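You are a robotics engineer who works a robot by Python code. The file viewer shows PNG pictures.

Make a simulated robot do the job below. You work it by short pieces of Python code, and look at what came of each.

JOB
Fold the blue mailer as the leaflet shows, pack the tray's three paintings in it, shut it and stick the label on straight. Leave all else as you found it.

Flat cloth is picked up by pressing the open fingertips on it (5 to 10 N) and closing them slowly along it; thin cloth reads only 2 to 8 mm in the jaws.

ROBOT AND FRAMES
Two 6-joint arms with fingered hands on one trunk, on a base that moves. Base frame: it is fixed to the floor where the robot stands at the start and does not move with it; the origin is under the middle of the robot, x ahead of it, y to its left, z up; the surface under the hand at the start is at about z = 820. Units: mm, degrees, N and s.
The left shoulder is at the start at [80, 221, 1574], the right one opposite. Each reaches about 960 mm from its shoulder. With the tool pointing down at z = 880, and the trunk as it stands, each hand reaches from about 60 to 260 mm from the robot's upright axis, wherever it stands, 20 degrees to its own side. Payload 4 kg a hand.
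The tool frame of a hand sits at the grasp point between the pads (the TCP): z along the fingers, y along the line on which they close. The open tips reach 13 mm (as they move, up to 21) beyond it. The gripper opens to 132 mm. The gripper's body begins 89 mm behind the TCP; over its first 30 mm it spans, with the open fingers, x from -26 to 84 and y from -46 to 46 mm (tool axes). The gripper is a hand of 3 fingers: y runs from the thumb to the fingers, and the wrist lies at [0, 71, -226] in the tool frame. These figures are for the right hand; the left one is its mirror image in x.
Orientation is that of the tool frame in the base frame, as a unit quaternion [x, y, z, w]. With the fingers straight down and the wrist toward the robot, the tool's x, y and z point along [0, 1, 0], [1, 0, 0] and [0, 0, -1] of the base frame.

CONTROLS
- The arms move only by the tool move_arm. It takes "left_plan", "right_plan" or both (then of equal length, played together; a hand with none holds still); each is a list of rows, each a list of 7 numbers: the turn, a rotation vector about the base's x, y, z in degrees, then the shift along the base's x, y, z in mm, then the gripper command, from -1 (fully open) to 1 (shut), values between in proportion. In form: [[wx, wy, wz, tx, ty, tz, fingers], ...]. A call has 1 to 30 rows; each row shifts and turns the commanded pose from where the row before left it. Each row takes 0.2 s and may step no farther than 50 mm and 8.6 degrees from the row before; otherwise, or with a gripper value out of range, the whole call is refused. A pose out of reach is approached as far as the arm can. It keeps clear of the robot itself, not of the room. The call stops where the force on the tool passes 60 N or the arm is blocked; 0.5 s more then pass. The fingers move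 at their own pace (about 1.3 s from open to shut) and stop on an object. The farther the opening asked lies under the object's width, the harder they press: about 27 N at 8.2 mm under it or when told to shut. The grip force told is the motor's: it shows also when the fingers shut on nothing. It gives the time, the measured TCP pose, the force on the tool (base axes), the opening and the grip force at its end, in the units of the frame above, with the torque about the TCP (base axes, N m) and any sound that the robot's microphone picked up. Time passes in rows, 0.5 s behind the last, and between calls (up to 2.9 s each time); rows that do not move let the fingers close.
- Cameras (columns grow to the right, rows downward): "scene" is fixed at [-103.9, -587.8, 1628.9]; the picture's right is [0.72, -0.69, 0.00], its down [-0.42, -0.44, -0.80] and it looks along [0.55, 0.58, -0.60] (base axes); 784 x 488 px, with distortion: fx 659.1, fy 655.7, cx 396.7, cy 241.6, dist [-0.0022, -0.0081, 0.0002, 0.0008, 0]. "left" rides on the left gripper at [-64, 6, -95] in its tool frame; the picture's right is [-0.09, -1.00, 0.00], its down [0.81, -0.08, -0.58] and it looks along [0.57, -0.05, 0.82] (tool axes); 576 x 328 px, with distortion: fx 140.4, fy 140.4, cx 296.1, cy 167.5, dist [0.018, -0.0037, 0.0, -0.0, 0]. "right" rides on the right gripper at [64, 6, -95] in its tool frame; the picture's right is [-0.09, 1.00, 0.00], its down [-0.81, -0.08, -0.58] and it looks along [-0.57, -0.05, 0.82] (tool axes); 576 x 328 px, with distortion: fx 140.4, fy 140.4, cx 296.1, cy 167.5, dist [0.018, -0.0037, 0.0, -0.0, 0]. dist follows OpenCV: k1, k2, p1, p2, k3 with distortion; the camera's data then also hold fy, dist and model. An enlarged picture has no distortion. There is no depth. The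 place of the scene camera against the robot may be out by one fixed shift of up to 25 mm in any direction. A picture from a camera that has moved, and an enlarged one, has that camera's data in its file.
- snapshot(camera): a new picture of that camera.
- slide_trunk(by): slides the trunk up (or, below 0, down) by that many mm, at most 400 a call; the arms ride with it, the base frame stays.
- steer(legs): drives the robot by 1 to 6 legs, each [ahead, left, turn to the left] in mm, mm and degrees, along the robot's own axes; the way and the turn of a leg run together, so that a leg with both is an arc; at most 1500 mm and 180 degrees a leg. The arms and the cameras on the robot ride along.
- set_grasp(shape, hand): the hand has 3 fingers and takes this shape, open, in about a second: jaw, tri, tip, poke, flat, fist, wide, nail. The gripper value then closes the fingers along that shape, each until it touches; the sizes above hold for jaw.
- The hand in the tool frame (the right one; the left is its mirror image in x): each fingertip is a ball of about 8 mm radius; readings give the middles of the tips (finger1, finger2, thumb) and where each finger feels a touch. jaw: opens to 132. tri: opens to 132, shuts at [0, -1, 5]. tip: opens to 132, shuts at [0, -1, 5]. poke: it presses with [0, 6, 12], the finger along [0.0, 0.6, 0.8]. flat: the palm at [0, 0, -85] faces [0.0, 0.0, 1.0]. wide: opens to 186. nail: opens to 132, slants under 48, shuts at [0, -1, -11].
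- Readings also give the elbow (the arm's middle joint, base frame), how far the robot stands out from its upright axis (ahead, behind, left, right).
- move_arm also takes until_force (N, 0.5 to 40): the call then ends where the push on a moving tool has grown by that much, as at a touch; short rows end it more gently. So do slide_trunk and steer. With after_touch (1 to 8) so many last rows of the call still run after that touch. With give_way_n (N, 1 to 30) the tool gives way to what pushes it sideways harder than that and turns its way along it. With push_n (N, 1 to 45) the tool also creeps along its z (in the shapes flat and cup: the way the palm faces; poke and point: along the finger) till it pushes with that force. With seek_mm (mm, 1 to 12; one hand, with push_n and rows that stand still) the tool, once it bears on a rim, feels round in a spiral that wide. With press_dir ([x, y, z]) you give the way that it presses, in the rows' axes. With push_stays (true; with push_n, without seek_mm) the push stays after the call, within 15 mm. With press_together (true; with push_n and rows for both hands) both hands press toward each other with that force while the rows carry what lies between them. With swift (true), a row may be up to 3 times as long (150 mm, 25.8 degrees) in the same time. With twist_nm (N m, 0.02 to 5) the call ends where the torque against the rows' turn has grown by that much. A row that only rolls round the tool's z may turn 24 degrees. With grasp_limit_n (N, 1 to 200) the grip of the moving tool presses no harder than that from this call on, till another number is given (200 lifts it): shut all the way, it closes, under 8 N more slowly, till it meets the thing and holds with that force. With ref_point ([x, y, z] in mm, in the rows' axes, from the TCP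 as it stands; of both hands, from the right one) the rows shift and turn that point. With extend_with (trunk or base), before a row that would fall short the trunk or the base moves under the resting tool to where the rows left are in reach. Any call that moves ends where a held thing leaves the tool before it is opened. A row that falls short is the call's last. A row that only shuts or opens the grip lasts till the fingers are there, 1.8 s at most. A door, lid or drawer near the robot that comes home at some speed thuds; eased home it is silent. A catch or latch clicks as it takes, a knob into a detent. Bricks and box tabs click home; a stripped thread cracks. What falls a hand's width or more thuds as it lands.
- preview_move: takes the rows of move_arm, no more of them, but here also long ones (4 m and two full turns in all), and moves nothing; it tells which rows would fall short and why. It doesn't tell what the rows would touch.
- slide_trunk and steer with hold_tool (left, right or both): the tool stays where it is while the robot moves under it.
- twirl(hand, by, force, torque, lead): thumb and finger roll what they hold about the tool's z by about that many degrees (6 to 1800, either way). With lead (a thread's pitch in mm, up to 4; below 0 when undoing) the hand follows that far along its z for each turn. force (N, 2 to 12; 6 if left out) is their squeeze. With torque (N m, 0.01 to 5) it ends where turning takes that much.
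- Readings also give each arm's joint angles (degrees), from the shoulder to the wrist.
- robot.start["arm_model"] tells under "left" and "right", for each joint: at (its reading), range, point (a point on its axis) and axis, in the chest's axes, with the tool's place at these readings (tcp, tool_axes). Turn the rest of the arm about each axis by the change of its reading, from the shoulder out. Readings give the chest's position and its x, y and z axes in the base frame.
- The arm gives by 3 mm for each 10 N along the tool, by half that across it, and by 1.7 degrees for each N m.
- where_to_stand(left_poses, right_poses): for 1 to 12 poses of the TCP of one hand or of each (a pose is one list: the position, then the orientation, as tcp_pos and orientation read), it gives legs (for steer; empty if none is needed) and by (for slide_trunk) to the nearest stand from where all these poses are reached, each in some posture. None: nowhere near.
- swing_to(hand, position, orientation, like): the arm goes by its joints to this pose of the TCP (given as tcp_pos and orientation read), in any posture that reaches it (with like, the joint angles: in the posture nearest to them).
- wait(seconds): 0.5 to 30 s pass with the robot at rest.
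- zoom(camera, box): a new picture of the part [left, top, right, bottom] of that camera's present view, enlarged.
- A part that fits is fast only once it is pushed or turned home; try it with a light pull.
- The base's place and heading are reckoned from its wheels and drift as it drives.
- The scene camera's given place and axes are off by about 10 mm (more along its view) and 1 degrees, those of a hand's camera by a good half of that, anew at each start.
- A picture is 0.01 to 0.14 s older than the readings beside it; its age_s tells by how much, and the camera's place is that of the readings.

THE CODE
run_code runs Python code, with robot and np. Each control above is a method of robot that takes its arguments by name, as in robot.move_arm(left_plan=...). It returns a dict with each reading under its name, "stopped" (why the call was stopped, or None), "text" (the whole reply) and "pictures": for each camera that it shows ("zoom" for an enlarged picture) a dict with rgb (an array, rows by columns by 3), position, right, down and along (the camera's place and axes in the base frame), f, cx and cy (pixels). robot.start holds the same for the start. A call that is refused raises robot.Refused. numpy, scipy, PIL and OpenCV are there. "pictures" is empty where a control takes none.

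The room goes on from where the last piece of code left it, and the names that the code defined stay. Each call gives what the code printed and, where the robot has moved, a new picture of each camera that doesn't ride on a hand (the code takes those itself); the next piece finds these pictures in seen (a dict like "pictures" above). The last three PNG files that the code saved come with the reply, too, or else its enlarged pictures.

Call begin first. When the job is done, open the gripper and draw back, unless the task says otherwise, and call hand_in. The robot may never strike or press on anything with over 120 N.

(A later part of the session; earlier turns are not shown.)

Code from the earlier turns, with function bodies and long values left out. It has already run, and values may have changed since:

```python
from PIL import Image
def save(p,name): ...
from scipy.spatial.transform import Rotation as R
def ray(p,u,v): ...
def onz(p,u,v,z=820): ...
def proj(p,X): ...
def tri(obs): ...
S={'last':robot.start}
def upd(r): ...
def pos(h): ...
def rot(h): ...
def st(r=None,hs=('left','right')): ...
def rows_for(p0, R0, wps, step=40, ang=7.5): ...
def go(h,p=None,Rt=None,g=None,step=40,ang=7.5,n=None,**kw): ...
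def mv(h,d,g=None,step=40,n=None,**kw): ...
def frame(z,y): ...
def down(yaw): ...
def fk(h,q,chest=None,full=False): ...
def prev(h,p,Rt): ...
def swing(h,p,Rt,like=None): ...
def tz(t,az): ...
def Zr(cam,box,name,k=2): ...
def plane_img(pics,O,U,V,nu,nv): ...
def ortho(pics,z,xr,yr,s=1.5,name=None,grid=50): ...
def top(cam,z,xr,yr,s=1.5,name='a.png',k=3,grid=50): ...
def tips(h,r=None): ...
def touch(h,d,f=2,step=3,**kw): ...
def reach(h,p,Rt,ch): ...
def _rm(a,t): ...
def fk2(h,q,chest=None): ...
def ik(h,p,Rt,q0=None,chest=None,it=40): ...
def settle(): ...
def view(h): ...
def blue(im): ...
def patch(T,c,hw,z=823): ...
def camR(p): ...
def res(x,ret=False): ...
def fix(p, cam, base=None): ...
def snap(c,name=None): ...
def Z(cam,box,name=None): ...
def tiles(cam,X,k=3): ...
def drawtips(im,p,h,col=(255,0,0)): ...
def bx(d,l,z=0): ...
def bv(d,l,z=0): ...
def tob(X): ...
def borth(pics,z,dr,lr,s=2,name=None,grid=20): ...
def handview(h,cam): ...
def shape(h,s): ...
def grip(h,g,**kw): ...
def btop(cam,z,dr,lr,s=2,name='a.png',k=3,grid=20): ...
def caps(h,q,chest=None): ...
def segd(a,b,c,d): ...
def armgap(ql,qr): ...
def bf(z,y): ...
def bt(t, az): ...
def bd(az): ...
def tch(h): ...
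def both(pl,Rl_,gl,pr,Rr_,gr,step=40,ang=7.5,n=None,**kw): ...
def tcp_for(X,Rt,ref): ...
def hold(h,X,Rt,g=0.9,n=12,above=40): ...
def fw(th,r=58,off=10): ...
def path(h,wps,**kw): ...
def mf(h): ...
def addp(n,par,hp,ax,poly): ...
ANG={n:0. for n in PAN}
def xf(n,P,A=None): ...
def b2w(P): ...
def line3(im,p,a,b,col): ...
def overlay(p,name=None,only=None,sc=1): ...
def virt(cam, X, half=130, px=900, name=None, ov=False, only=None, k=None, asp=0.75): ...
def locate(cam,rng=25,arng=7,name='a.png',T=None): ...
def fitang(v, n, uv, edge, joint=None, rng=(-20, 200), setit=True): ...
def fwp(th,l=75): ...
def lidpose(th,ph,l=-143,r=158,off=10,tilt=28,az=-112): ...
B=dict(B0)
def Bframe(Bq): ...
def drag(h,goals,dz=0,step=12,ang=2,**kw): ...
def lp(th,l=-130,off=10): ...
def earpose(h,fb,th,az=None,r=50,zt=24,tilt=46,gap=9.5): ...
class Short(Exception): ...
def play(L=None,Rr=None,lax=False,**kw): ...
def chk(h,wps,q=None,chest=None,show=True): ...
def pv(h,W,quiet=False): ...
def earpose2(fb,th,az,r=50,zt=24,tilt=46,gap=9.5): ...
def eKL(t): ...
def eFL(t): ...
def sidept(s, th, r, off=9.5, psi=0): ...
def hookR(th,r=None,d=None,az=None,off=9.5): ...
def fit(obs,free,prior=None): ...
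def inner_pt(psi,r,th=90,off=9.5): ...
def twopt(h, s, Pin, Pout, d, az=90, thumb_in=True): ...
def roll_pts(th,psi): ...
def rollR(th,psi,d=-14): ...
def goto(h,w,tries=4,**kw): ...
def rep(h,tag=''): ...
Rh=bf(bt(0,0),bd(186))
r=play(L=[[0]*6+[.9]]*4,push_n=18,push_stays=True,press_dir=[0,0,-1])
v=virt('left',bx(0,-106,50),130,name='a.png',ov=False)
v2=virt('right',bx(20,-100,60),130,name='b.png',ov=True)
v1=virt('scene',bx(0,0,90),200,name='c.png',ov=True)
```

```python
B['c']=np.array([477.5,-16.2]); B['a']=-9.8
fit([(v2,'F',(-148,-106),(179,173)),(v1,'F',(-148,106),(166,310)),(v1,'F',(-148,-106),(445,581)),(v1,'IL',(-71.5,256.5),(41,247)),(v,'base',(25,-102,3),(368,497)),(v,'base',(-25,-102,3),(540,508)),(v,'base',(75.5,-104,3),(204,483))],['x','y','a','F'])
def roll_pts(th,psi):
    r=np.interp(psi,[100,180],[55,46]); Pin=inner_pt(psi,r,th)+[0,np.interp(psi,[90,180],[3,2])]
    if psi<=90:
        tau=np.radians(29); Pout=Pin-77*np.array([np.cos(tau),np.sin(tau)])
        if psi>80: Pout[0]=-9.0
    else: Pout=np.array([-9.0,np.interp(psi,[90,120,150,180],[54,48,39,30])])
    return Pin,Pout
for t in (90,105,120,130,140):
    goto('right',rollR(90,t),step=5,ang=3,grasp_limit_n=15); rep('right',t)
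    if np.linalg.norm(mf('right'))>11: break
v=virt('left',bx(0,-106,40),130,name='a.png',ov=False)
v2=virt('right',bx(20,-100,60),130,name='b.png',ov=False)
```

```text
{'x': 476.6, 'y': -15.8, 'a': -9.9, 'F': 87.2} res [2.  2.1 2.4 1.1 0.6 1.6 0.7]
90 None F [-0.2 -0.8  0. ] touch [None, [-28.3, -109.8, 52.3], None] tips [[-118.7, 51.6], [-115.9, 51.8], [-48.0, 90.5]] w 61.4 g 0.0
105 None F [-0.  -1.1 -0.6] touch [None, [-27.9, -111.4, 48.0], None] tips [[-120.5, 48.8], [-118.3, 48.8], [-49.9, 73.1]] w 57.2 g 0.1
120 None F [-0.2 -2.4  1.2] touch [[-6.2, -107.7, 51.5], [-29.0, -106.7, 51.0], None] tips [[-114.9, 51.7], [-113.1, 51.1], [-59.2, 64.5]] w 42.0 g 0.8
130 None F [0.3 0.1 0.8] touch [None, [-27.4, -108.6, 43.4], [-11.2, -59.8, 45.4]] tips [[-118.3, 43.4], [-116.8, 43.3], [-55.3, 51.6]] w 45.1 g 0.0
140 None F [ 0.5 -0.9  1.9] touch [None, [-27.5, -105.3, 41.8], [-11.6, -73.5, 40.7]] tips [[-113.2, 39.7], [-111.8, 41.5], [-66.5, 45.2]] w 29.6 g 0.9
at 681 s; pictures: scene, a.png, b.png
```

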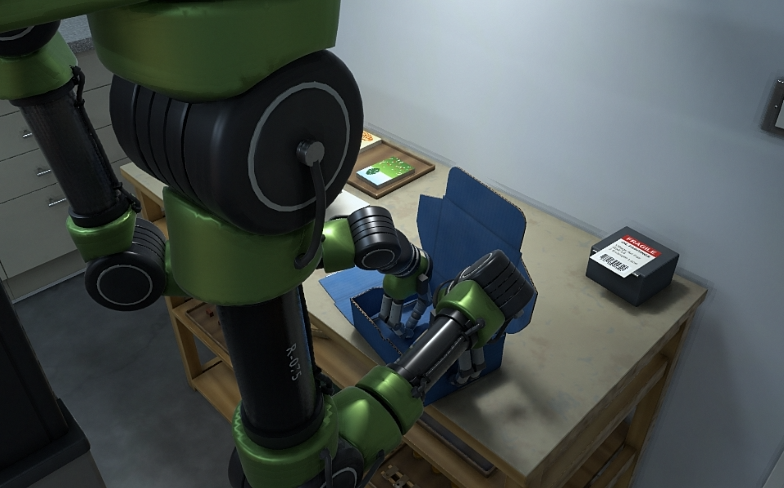

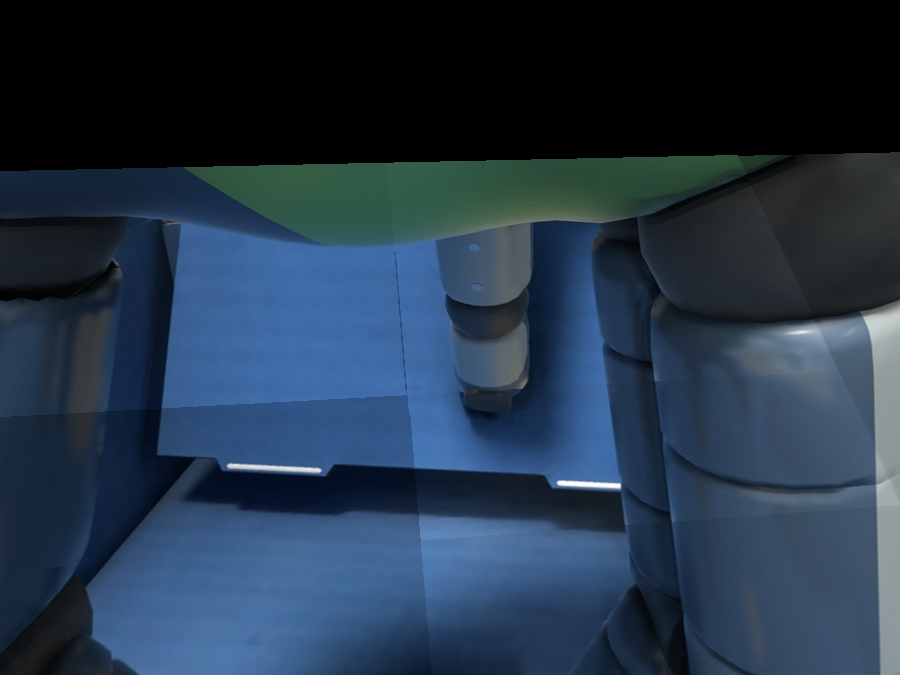

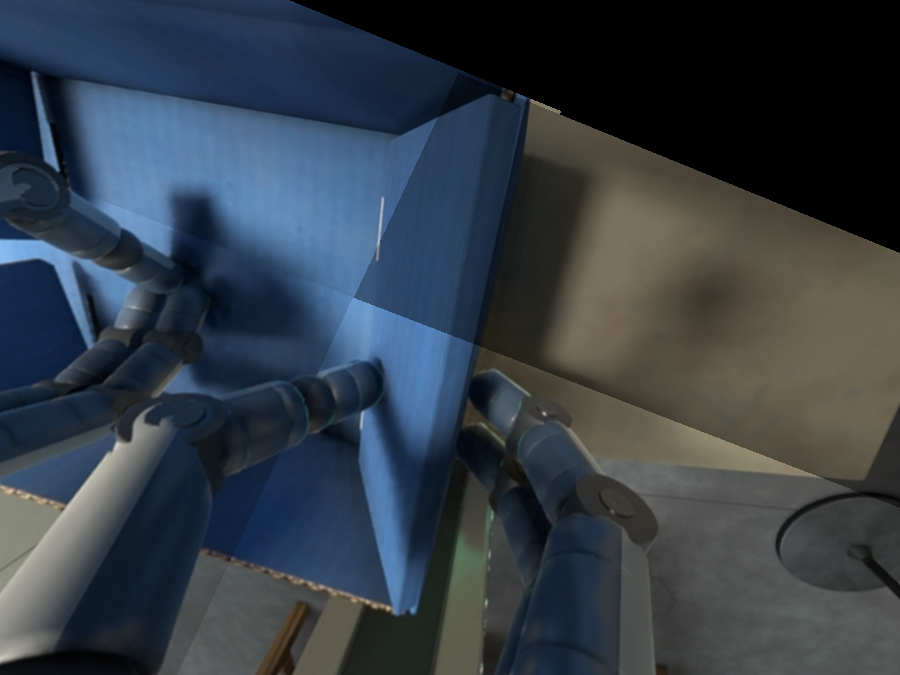

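```python
for t in (152,162,172,180):
    goto('right',rollR(90,t),step=5,ang=3); rep('right',t)
    if np.linalg.norm(mf('right'))>11: break
v=virt('left',bx(0,-106,30),120,name='a.png',ov=False)
v2=virt('right',bx(20,-100,60),130,name='b.png',ov=False)
print(S['mv']['text'][-400:])
```

```text
152 None F [0.5 1.  1.3] touch [None, None, [-11.8, -77.6, 36.7]] tips [[-118.1, 38.2], [-115.7, 39.2], [-72.0, 40.3]] w 29.1 g 0.1
162 None F [0.3 0.3 0.7] touch [[-3.2, -106.8, 34.2], None, [-12.5, -90.7, 32.9]] tips [[-114.1, 34.3], [-114.1, 33.7], [-82.1, 34.5]] w 17.5 g 1.1
172 None F [0.8 1.9 0.8] touch [None, None, [-13.9, -98.6, 31.8]] tips [[-117.9, 33.0], [-117.0, 33.1], [-89.8, 31.4]] w 14.3 g 0.0
180 None F [0.1 2.7 0.1] touch [[-3.5, -106.8, 30.9], [-26.7, -106.1, 30.4], [-12.4, -97.2, 31.2]] tips [[-112.5, 30.4], [-112.5, 30.9], [-90.7, 30.2]] w 11.2 g 11.1
t angles: [-7.7, -4.5, 0.0, 102.1, 34.3, -82.7, 112.8]
right_elbow: [84.6, -220.9, 1073.9]
right joints allow a turn about the tool's z of: [50.0, -50.0]
trunk travel left (down, up): [-704.0, 136.0]
robot x, y, heading: [-2.3, 3.9, -0.3]
stands out: [535.0, 290.0, 319.0, 301.0]
chest position: [-0.5, 0.6, 1451.3]
chest axes: [[1.0, 0.0001, -0.0002], [-0.0001, 1.0, -0.0002], [0.0002, 0.0002, 1.0]]
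at 687 s; pictures: scene, a.png, b.png
```

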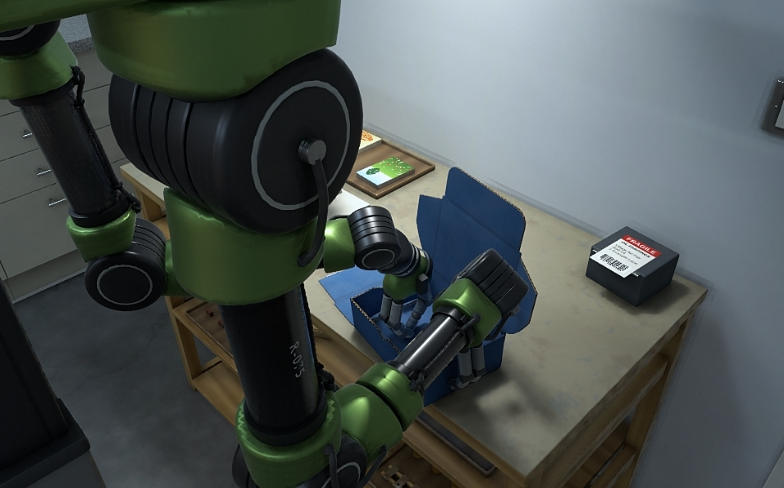

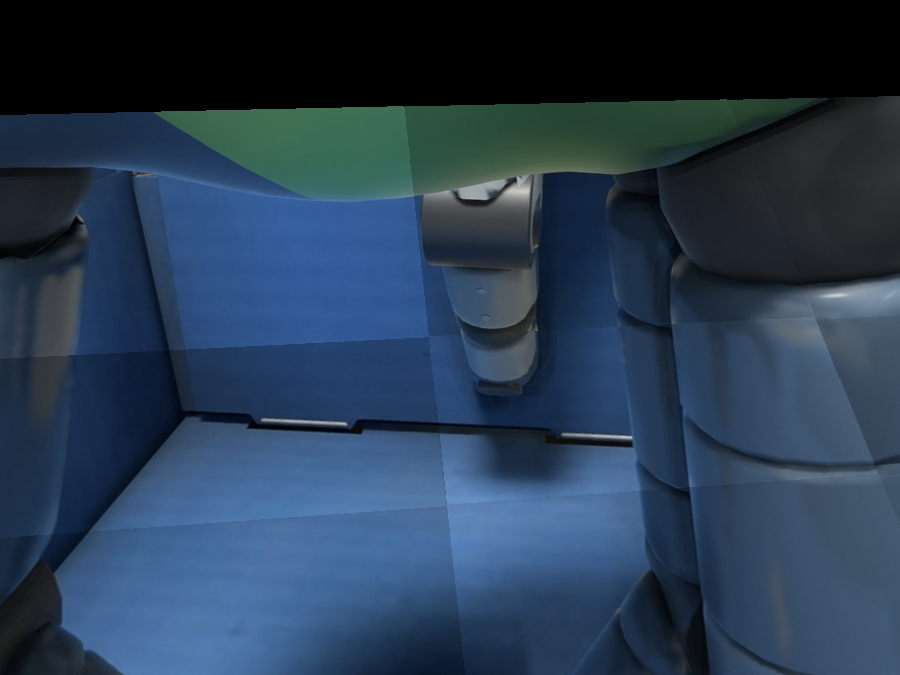

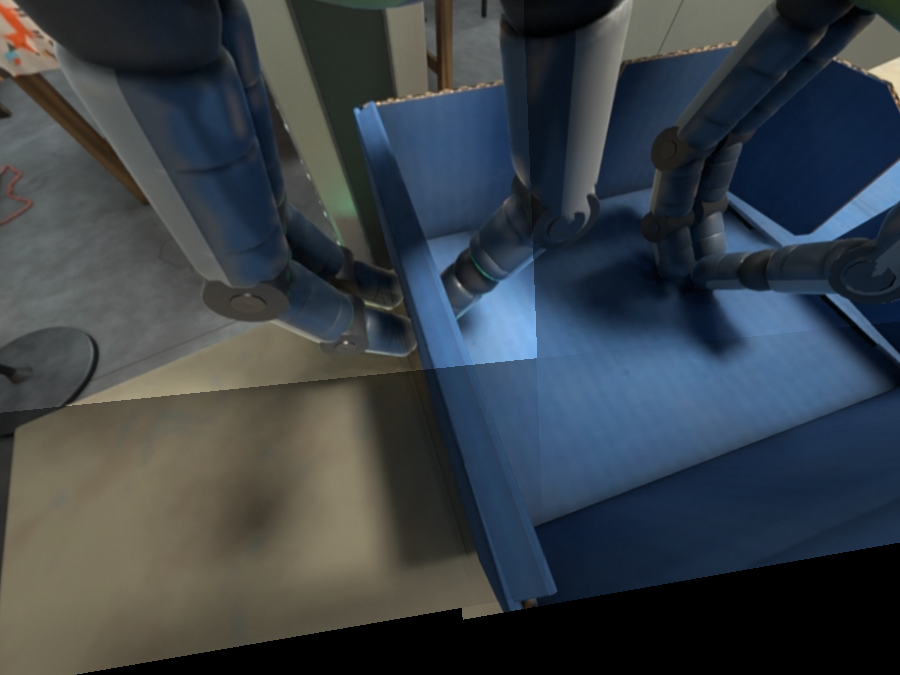

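```python
v=virt('left',bx(35,-100,8),50,name='a.png',k=6)
v2=virt('right',bx(70,-104,70),45,name='b.png',k=5)
print([l for l in S['mv']['text'].split('\n') if not l.startswith(('left_','right_'))])
```

```text
['clock: 687.0', "right joints allow a turn about the tool's z of: [50.0, -50.0]", 'trunk travel left (down, up): [-704.0, 136.0]', 'robot x, y, heading: [-2.3, 3.9, -0.3]', 'stands out: [535.0, 290.0, 319.0, 301.0]', 'chest position: [-0.5, 0.6, 1451.3]', 'chest axes: [[1.0, 0.0001, -0.0002], [-0.0001, 1.0, -0.0002], [0.0002, 0.0002, 1.0]]']
at 687 s; pictures: a.png, b.png
```

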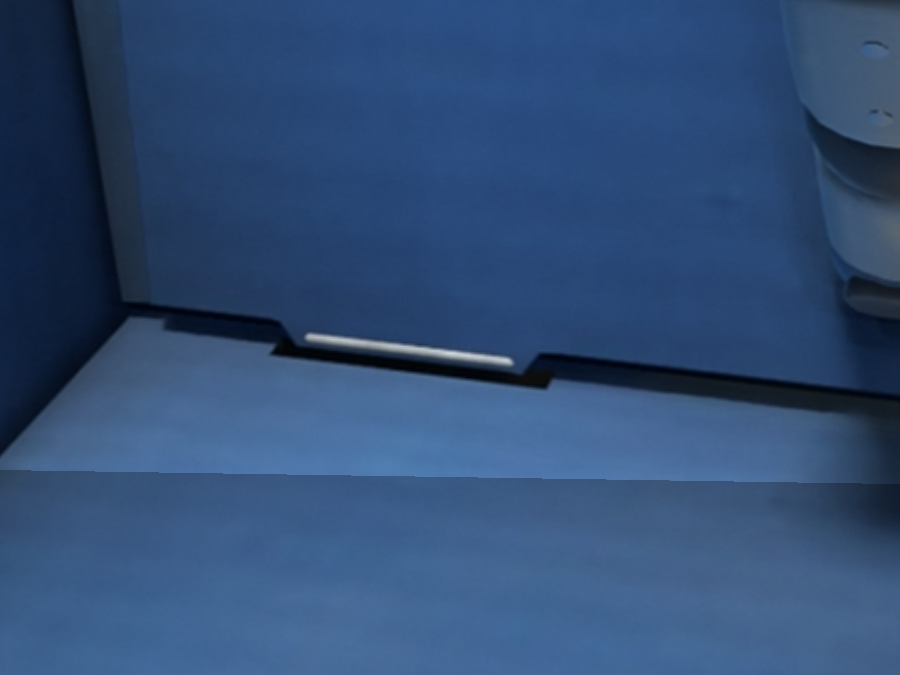

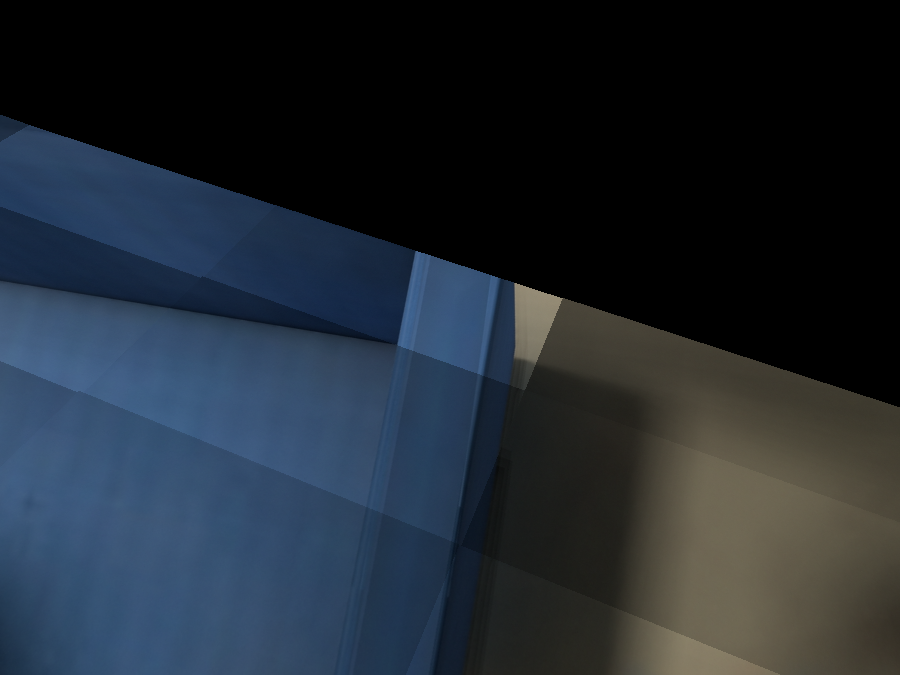

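```python
def extra(r): return [l for l in r['text'].split('\n') if not l.startswith(('left_','right_','clock','trunk','robot x','stands','chest')) and 'joints allow' not in l]
grip('right',1); rep('right','grip'); print(extra(S['mv']))
r=mv('right',[0,0,-5],n=5,until_force=14); rep('right','down'); print(extra(r))
v=virt('left',bx(35,-100,8),50,name='a.png',k=6)
```

```text
grip None F [ 0.1  2.4 -0.3] touch [[-2.9, -106.2, 31.7], [-26.3, -106.2, 31.1], [-12.5, -97.5, 31.9]] tips [[-112.5, 30.4], [-112.5, 30.9], [-90.7, 30.2]] w 10.6 g 15.6
[]
down None F [-2.3  0.3  8.9] touch [[-3.5, -105.3, 29.3], [-25.7, -105.6, 28.6], [-12.1, -97.1, 29.0]] tips [[-111.7, 27.9], [-111.7, 28.3], [-91.0, 29.1]] w 10.9 g 14.5
[]
at 690 s; pictures: scene, a.png
```

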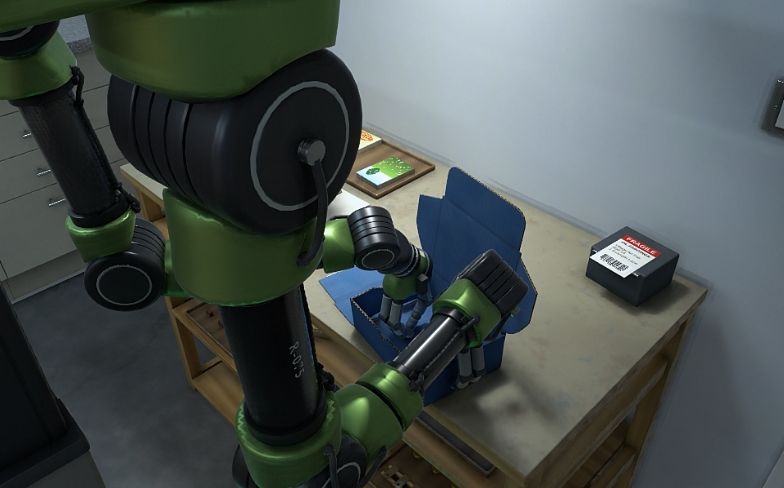

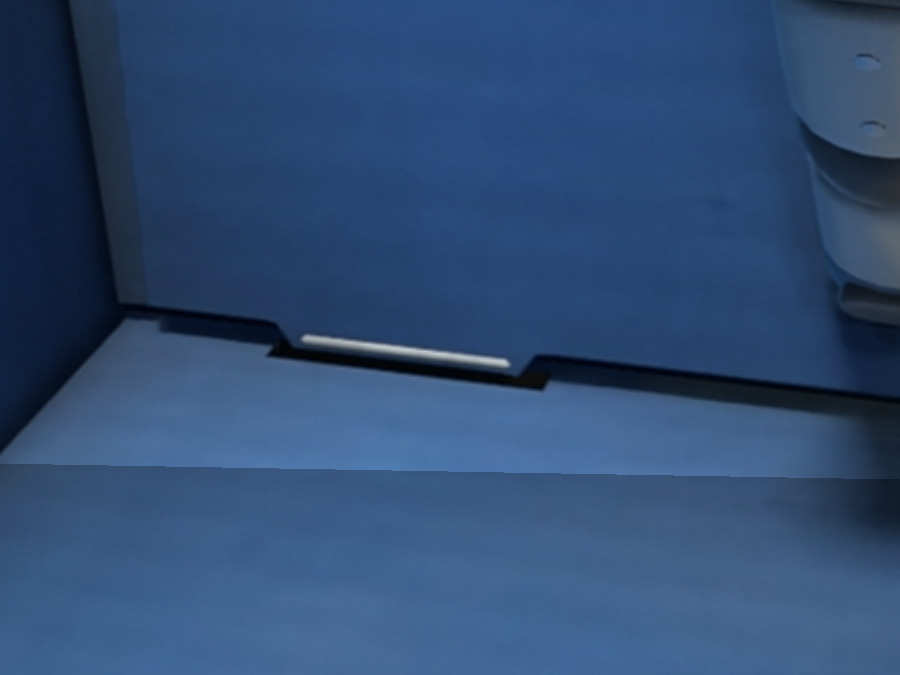

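```python
mv('right',[0,0,1.5],n=2)
ims=[]
for w in (11.5,15,19,24):
    r=grip('right',1-w/66); rep('right',w); print(extra(r))
    v=virt('left',bx(35,-100,8),36,px=560,k=6,asp=.5); ims.append(v['rgb'])
Image.fromarray(np.vstack([np.hstack(ims[:2]),np.hstack(ims[2:])])).save('a.png')
```

```text
11.5 None F [-0.8  0.2  1. ] touch [[-1.2, -105.6, 30.4], [-24.8, -106.3, 29.3], [-11.1, -97.1, 30.5]] tips [[-113.8, 30.7], [-112.8, 30.7], [-89.9, 30.0]] w 11.7 g 0.0
[]
15 None F [-0.4  1.8  0.3] touch [None, None, [-12.7, -95.4, 29.8]] tips [[-115.0, 30.0], [-115.0, 30.2], [-87.5, 31.2]] w 16.8 g 8.7
[]
19 None F [-0.3  1.2  0.6] touch [None, None, [-12.9, -93.1, 30.8]] tips [[-115.2, 29.9], [-115.2, 30.1], [-86.9, 30.4]] w 19.4 g 0.1
[]
24 None F [-0.3  0.6  0.9] touch [None, None, [-12.0, -92.4, 28.7]] tips [[-117.2, 30.9], [-117.7, 29.8], [-83.9, 30.1]] w 23.4 g 0.1
[]
at 697 s; pictures: scene, a.png
```

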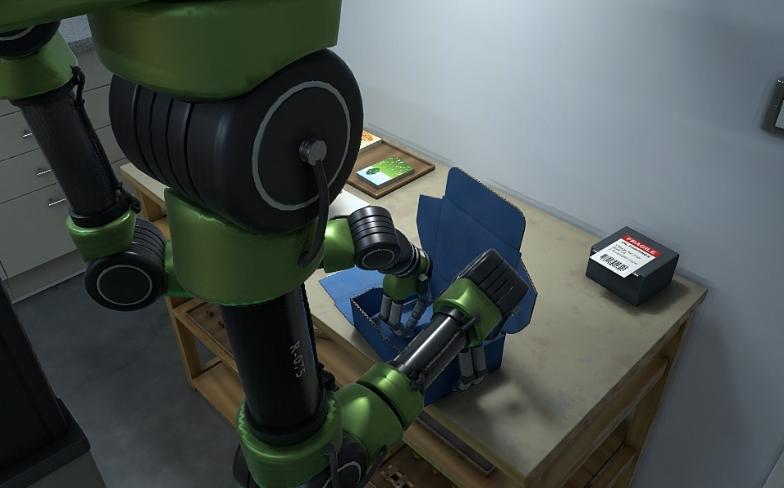

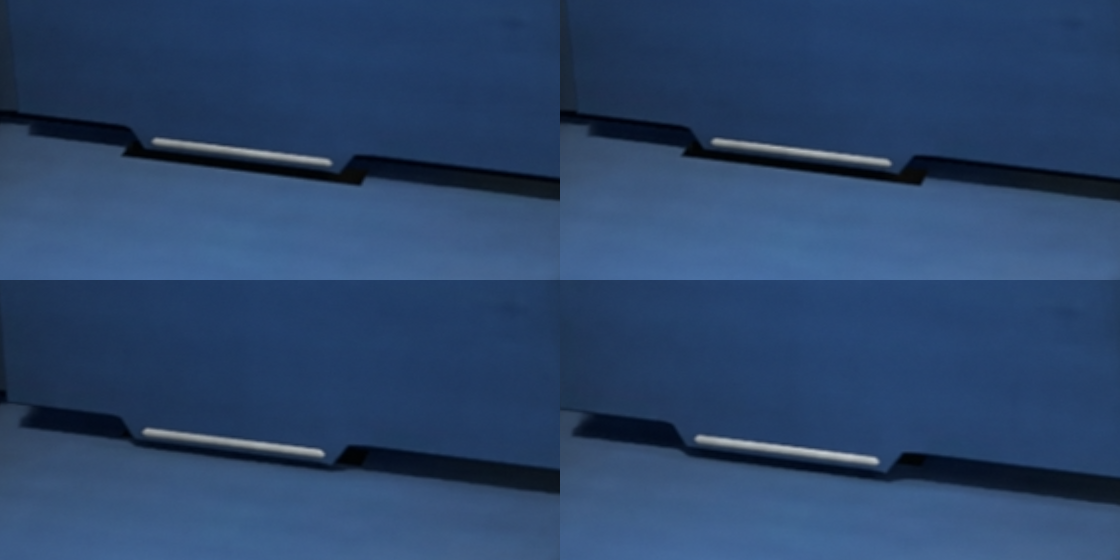

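```python
r=grip('right',0.1); go('right',pos('right')+[0,0,75],step=15)
go('right',bx(-15,-135,115),bf(bt(12,85),bd(265)),step=15)
ANG.update(SR=84,PR=45,IR=100,K=87)
v=virt('left',bx(0,-106,40),130,name='a.png',ov=False)
v2=virt('right',bx(0,-80,50),150,name='b.png',ov=True)
v1=virt('scene',bx(0,0,60),200,name='c.png',ov=True)
```

```text
at 703 s; pictures: scene, a.png, b.png, c.png
```

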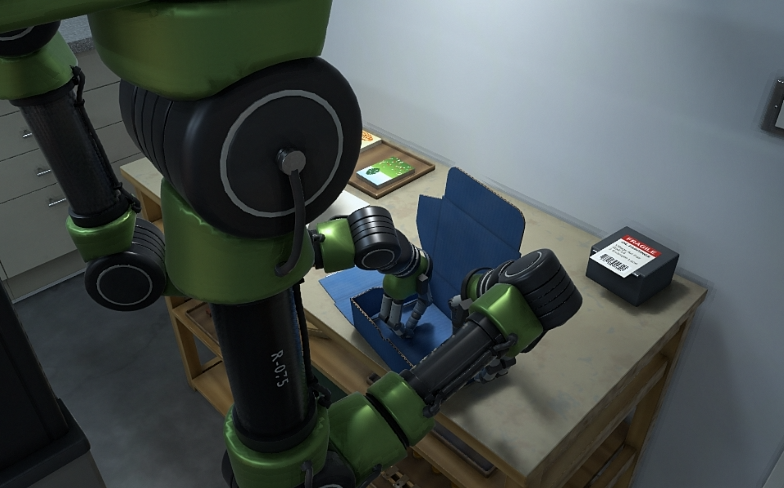

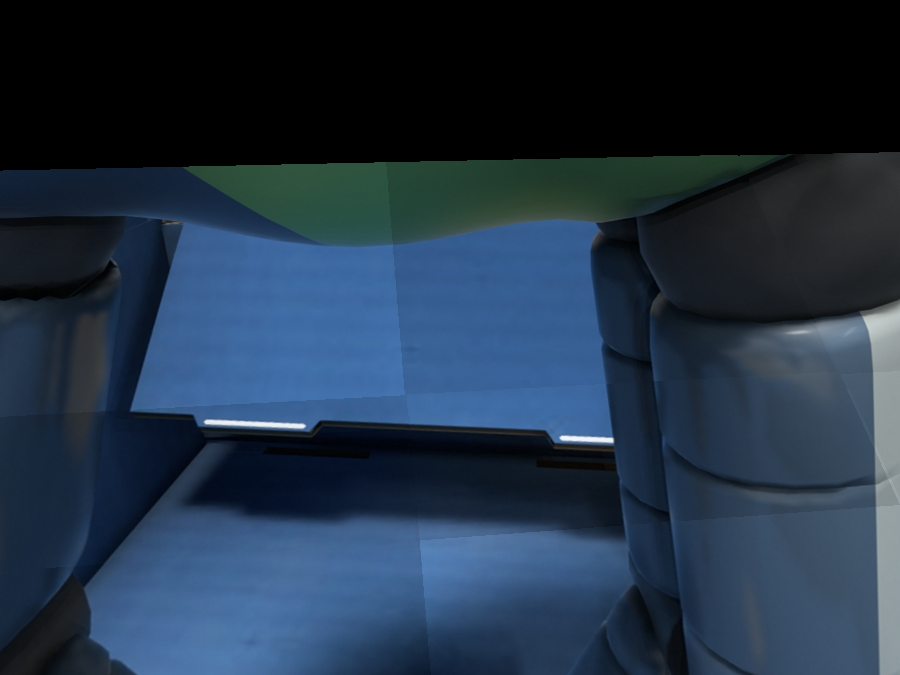

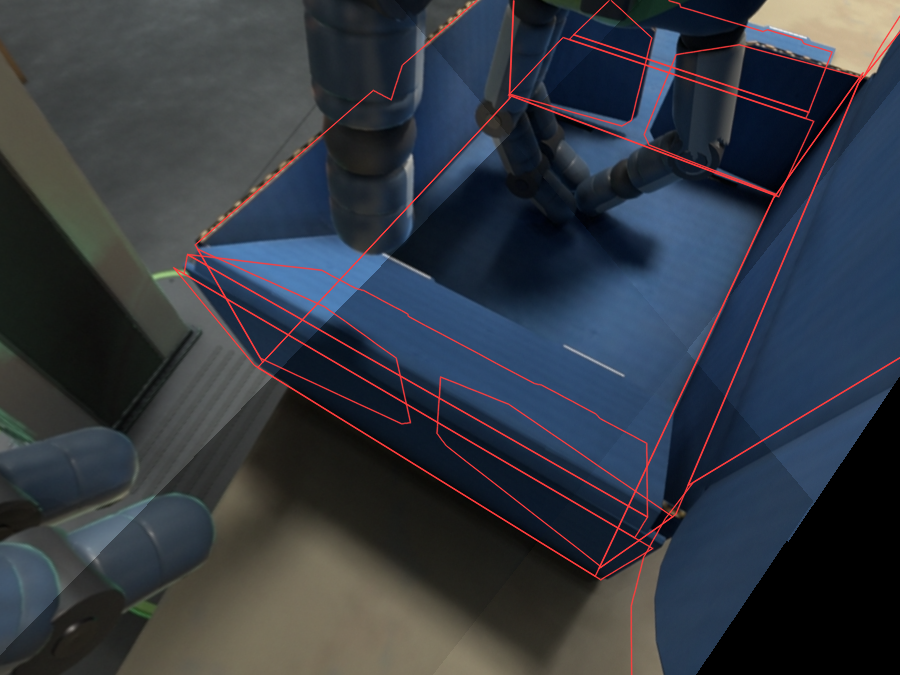

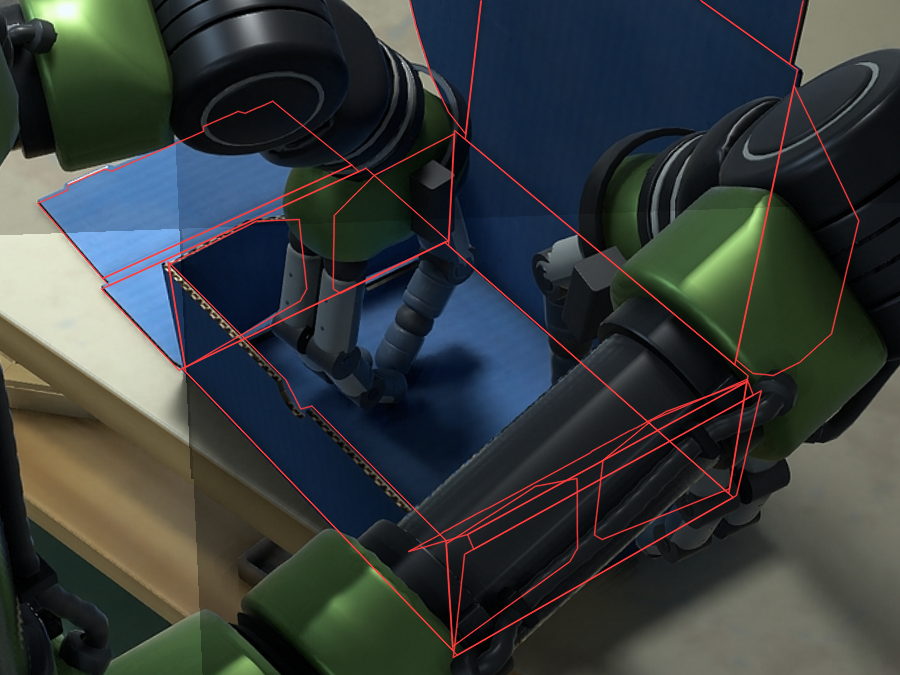

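```python
fit([(v2,'SR',(79,-180.5),(666,541)),(v2,'SR',(-79,-180.5),(184,264)),(v2,'IR',(74.5,-187,0),(664,504)),(v2,'IR',(-74.5,-187,0),(199,248)),(v2,'IR',(71.5,-256.5,0),(672,397)),(v,'IR',(71.5,-256.5,0),(132,411)),(v,'IR',(28,-256.5,0),(320,422)),(v,'IR',(-28,-256.5,0),(547,432))],['SR','PR','IR'])
print(xf('SR',[[0,-180.5,1.5]]),xf('IR',[[0,-187,1.5],[0,-260,1.5]]))
Rp=bf(bt(0,0),bd(-150))
TN=np.array([0,-12,14.])
pr_=tcp_for(bx(5,-104,80),Rp,TN)
qr=chk('right',[(pr_+[0,0,30],Rp),(pr_,Rp)])[-1]
for az in (186,200,215):
    Rl=R.from_rotvec(bv(1,0)*-40,degrees=True)*bf(bt(0,0),bd(az)); print(Rl.as_matrix()[:,2])
    ql=chk('left',[(bx(-5,-30,32),Rl),(bx(-5,-82,28),Rl)])[-1]; print(armgap(ql,qr))
```

```text
{'SR': 86.3, 'PR': 42.4, 'IR': 89.0} res [2.  1.6 2.1 2.  0.8 1.  2.9 0.7]
[[   0.  -113.7   72.8]] [[   0.  -109.6   77.9]
 [   0.   -51.8   33.3]]
[  -5. -110.  124.] [-13.5  -7.7   0.  119.8   4.4 -72.5 172. ] 7.4
[  -5. -110.   94.] [-13.5  -8.8   0.  115.8   4.6 -67.4 172. ] 5.4
[-0.1 -0.6 -0.8]
[ -5. -30.  32.] [ -18.5   -2.4    0.    90.8   29.2  -44.5 -163.4] 0.0
[ -5. -82.  28.] [ -26.4   -0.5    0.    88.2   22.1  -40.4 -153.4] 0.0
(47, 'palm', 'palm')
[-0.1 -0.6 -0.8]
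[ -5. -30.  32.] [ -20.4   -1.6    0.    91.8   16.1  -49.6 -141.9] 0.0
[ -5. -82.  28.] [ -28.1    0.4    0.    88.9    9.6  -47.  -132.1] 0.0
(47, 'palm', 'palm')
[-0.1 -0.6 -0.8]
[ -5. -30.  32.] [ -22.    -0.1    0.    92.     6.6  -58.  -123.2] 0.0
[ -5. -82.  28.] [ -29.4    2.1    0.    88.8    1.7  -56.5 -114.5] 0.0
(34, 'wrist', 'palm')
at 703 s; pictures: none, as the robot has not moved
```

```python
Rp=bf(bt(0,0),bd(-140))
pr_=tcp_for(bx(0,-107.5,80),Rp,TN)
chk('right',[(pr_+[0,0,20],Rp),(pr_+bv(0,6,-3),Rp)])
go('right',pr_+[0,0,25],Rp,g=.9,step=15); grip('right',.9)
go('right',pr_+[0,0,10],Rp)
print(tob(tips('right')))
r=touch('right',[0,0,-16],3,1.5); rep('right','touch')
r=play(Rr=[[0]*6+[.9]]*3+[[0,0,0]+list(bv(0,1.25))+[.9]]*4+[[0]*6+[.9]]*2,push_n=12,push_stays=True,press_dir=[0,0,-1]); rep('right','press')
v2=virt('right',bx(0,-104,70),70,name='b.png',ov=False)
v=virt('left',bx(0,-106,40),130,name='a.png',ov=False)
```

```text
[  -9. -115.  114.] [-10.7  -8.5   0.  118.9  12.9 -72.6 161. ] 0.0
[  -9. -109.   91.] [-11.7  -9.    0.  115.4  12.6 -68.6 161.1] 0.0
[[ -11.7 -132.8   95.8]
 [ -25.7 -113.9   96.2]
 [  -0.3 -109.1   97.8]]
touch stopped in row 11 (right hand): the force on the tool changed by as much as was asked; the commanded pose now lies on the row's line, as far along as the tool got F [-0.5 -0.1  1.7] touch [None, None, [1.5, -109.3, 78.3]] tips [[-133.3, 88.0], [-114.3, 88.4], [-109.5, 90.0]] w 6.6 g 0.1
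press None F [-1.1 -0.3 12.2] touch [None, [-24.5, -103.9, 78.1], [3.1, -103.2, 77.3]] tips [[-126.7, 87.0], [-107.3, 87.2], [-103.0, 89.2]] w 4.8 g 0.0
at 714 s; pictures: scene, b.png, a.png
```

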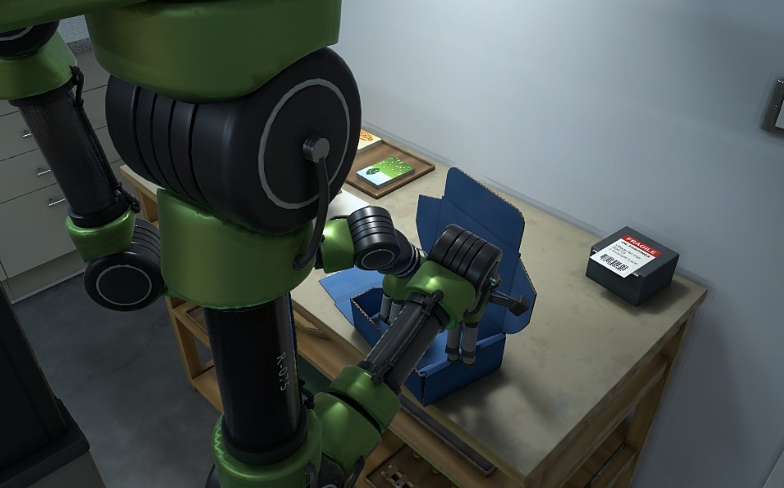

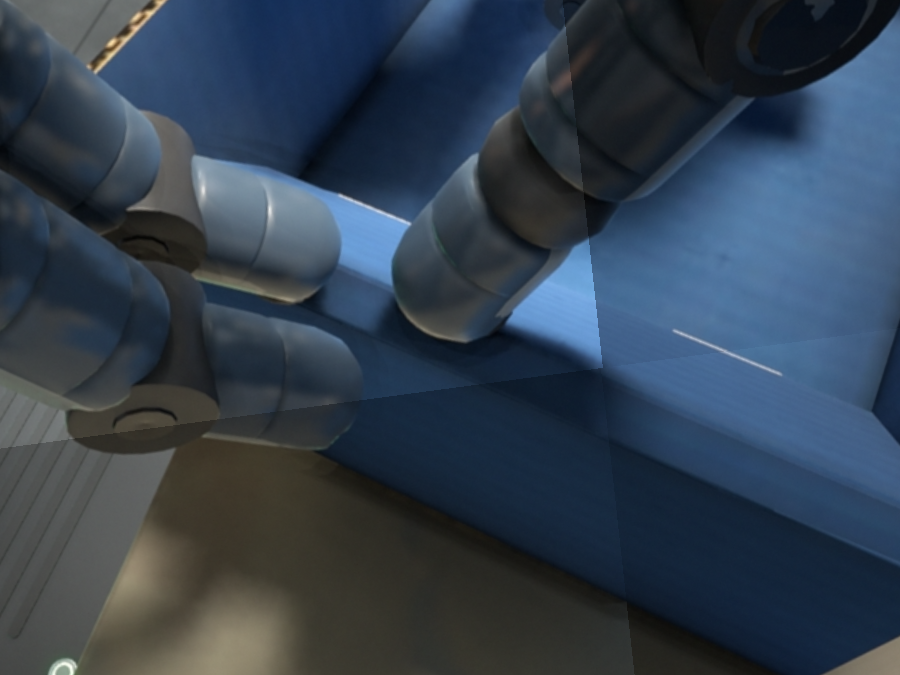

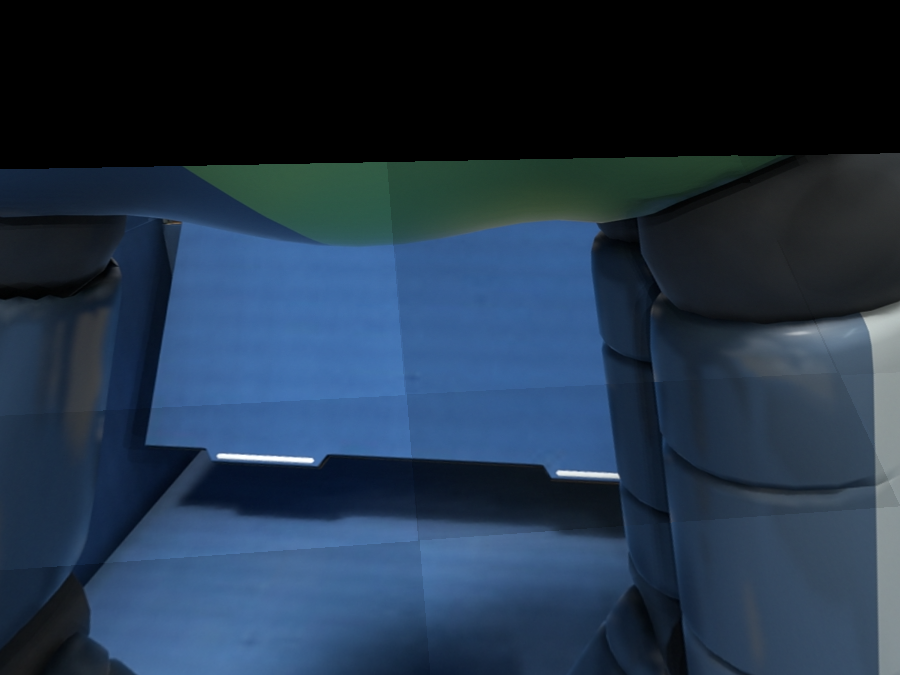

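```python
for n in (20,28,36):
    r=play(Rr=[[0]*6+[.9]]*5,push_n=n,push_stays=True,press_dir=[0,0,-1]); rep('right',n); print(extra(r))
v2=virt('right',bx(0,-104,70),70,name='b.png',ov=False)
v=virt('left',bx(0,-106,40),130,name='a.png',ov=False)
```

```text
20 None F [-1.7  1.  17. ] touch [None, [-24.5, -102.0, 77.0], [3.7, -101.3, 78.1]] tips [[-124.9, 85.9], [-106.2, 85.9], [-101.2, 88.3]] w 6.9 g 0.1
[]
28 None F [-2.2  2.7 24.4] touch [None, [-25.1, -101.8, 75.6], [3.9, -99.8, 75.2]] tips [[-123.7, 83.9], [-106.2, 84.4], [-98.8, 85.9]] w 7.7 g 0.1
[]
36 None F [-3.   2.5 35. ] touch [None, [-25.7, -100.8, 75.1], [4.4, -100.0, 74.7]] tips [[-123.7, 84.1], [-106.2, 84.5], [-99.4, 85.8]] w 6.1 g 0.0
[]
at 718 s; pictures: scene, b.png, a.png
```

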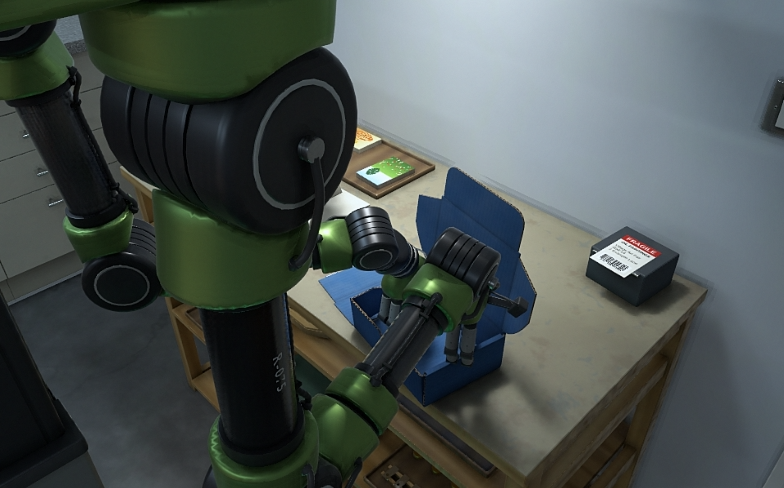

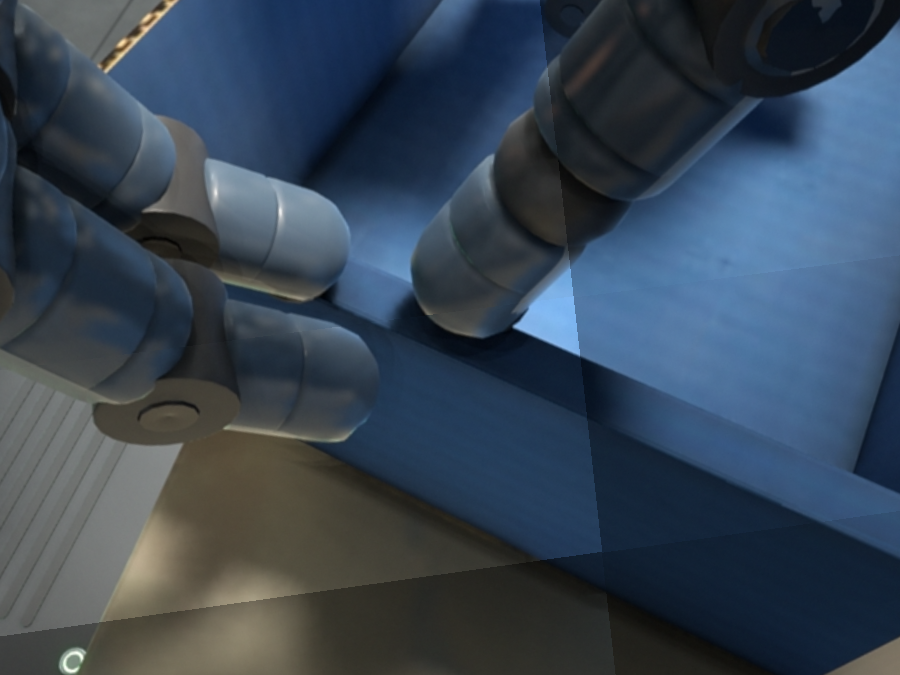

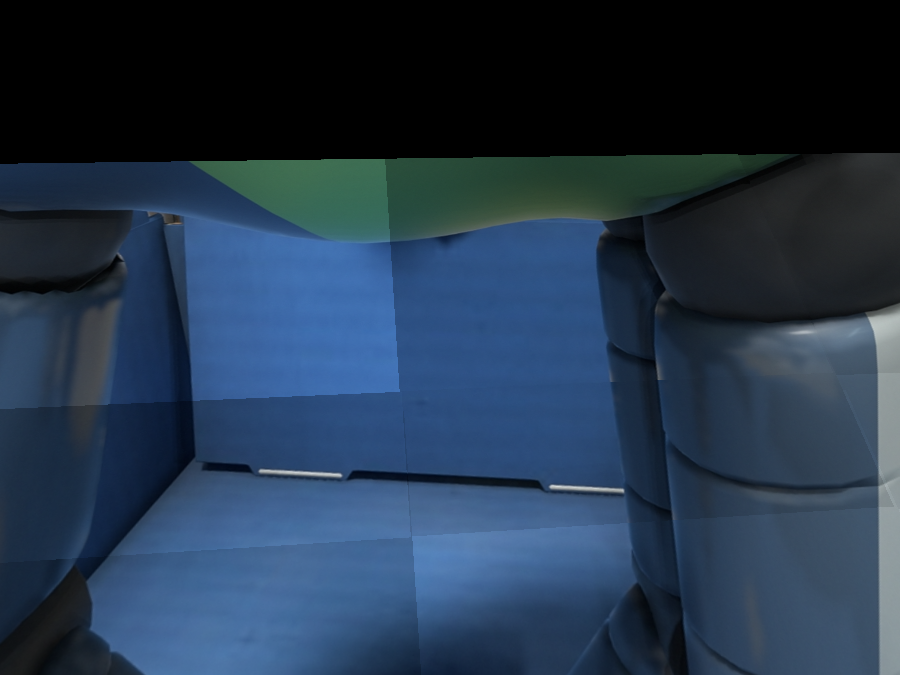

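```python
r=play(Rr=[[0]*6+[.9]]*4,push_n=24,push_stays=True,press_dir=[0,0,-1]); rep('right')
Rl=R.from_rotvec(bv(1,0)*-40,degrees=True)*bf(bt(0,0),bd(186))
mv('left',[0,0,14],step=8)
W=[(bx(-5,15,33),R.from_rotvec(bv(1,0)*-18,degrees=True)*bf(bt(0,0),bd(186)),.9,None),(bx(-5,-30,30),Rl,.9,None),(bx(-5,-62,28),Rl,.9,None)]
assert pv('left',W)
r=path('left',W,step=10,ang=4); rep('left')
r=go('left',bx(-5,-86,28),step=2,until_force=12); rep('left'); print(extra(r)); rep('right')
v=virt('left',bx(0,-100,15),90,name='a.png',ov=False)
```

```text
None F [-2.8  2.1 26.9] touch [None, [-26.6, -101.4, 74.6], [2.9, -99.4, 75.2]] tips [[-124.1, 84.4], [-105.4, 84.2], [-99.4, 86.5]] w 5.7 g 0.0
every row is in reach
 None F [-0.1 -0.4  0.4] touch None tips [[-56.7, 15.6], [-74.8, 30.1], [-63.4, 22.2]] w 5.5 g 0.0
 stopped in row 7 (left hand): the force on the tool changed by as much as was asked; the commanded pose now lies on the row's line, as far along as the tool got F [0.2 4.9 1. ] touch [None, [-13.2, -88.9, 26.2], None] tips [[-61.3, 16.5], [-81.1, 30.4], [-68.1, 23.0]] w 5.3 g 0.1
["stopped in row 7 (left hand): the force on the tool changed by as much as was asked; the commanded pose now lies on the row's line, as far along as the tool got"]
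 stopped in row 7 (left hand): the force on the tool changed by as much as was asked; the commanded pose now lies on the row's line, as far along as the tool got F [-2.2 -0.9 25.2] touch [None, [-25.9, -103.7, 74.7], [4.8, -100.8, 73.9]] tips [[-125.4, 83.6], [-106.3, 83.3], [-100.2, 85.3]] w 6.3 g 0.1
at 729 s; pictures: scene, a.png
```

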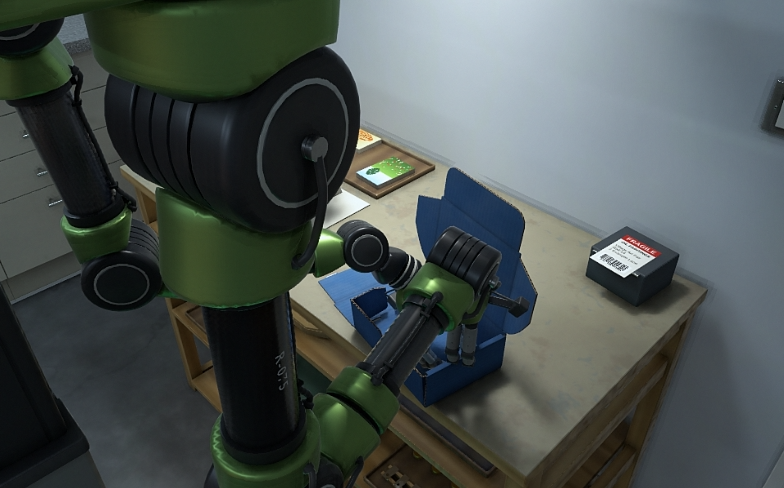

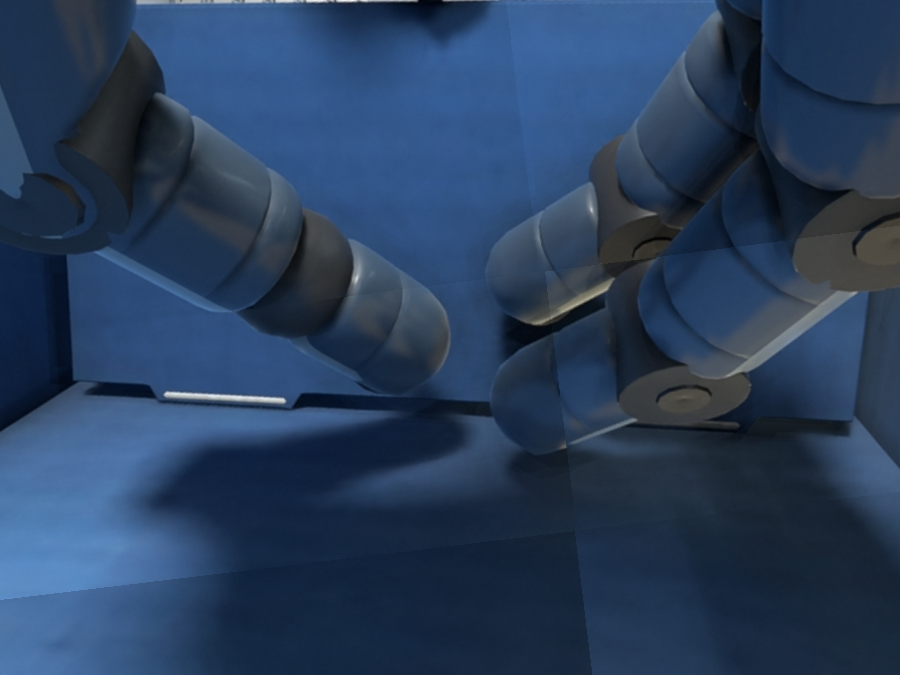

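```python
r=play(Rr=[[0]*6+[.9]]*5,push_n=10,push_stays=True,press_dir=[0,0,-1]); rep('right')
for i in range(3):
    r=mv('left',bv(0,-4.5),n=3,until_force=14); rep('left'); print(extra(r), mf('right'))
    if r['stopped']: break
v=virt('left',bx(0,-100,15),90,name='a.png',ov=False)
```

```text
None F [-2.1 -0.6 14. ] touch [None, [-23.3, -104.0, 73.7], [6.1, -101.5, 74.1]] tips [[-126.9, 83.8], [-108.2, 83.4], [-101.6, 85.3]] w 6.8 g 0.1
 None F [0.2 8.2 1.4] touch [None, [-13.8, -92.0, 27.0], None] tips [[-64.9, 16.0], [-83.5, 30.4], [-71.7, 22.5]] w 6.1 g 0.0
[] [-0.5 -5.  10.5]
 None F [-0.3 -0.4  0.2] touch None tips [[-70.4, 16.1], [-88.9, 30.6], [-77.2, 22.7]] w 5.9 g 0.1
[] [-0.   0.   9.2]
 None F [ 0.   2.1 -0.1] touch [None, [-15.5, -102.5, 27.1], None] tips [[-74.9, 16.5], [-93.5, 31.0], [-81.7, 23.1]] w 5.7 g 0.0
[] [ 1.3  0.1 10.7]
at 736 s; pictures: scene, a.png
```

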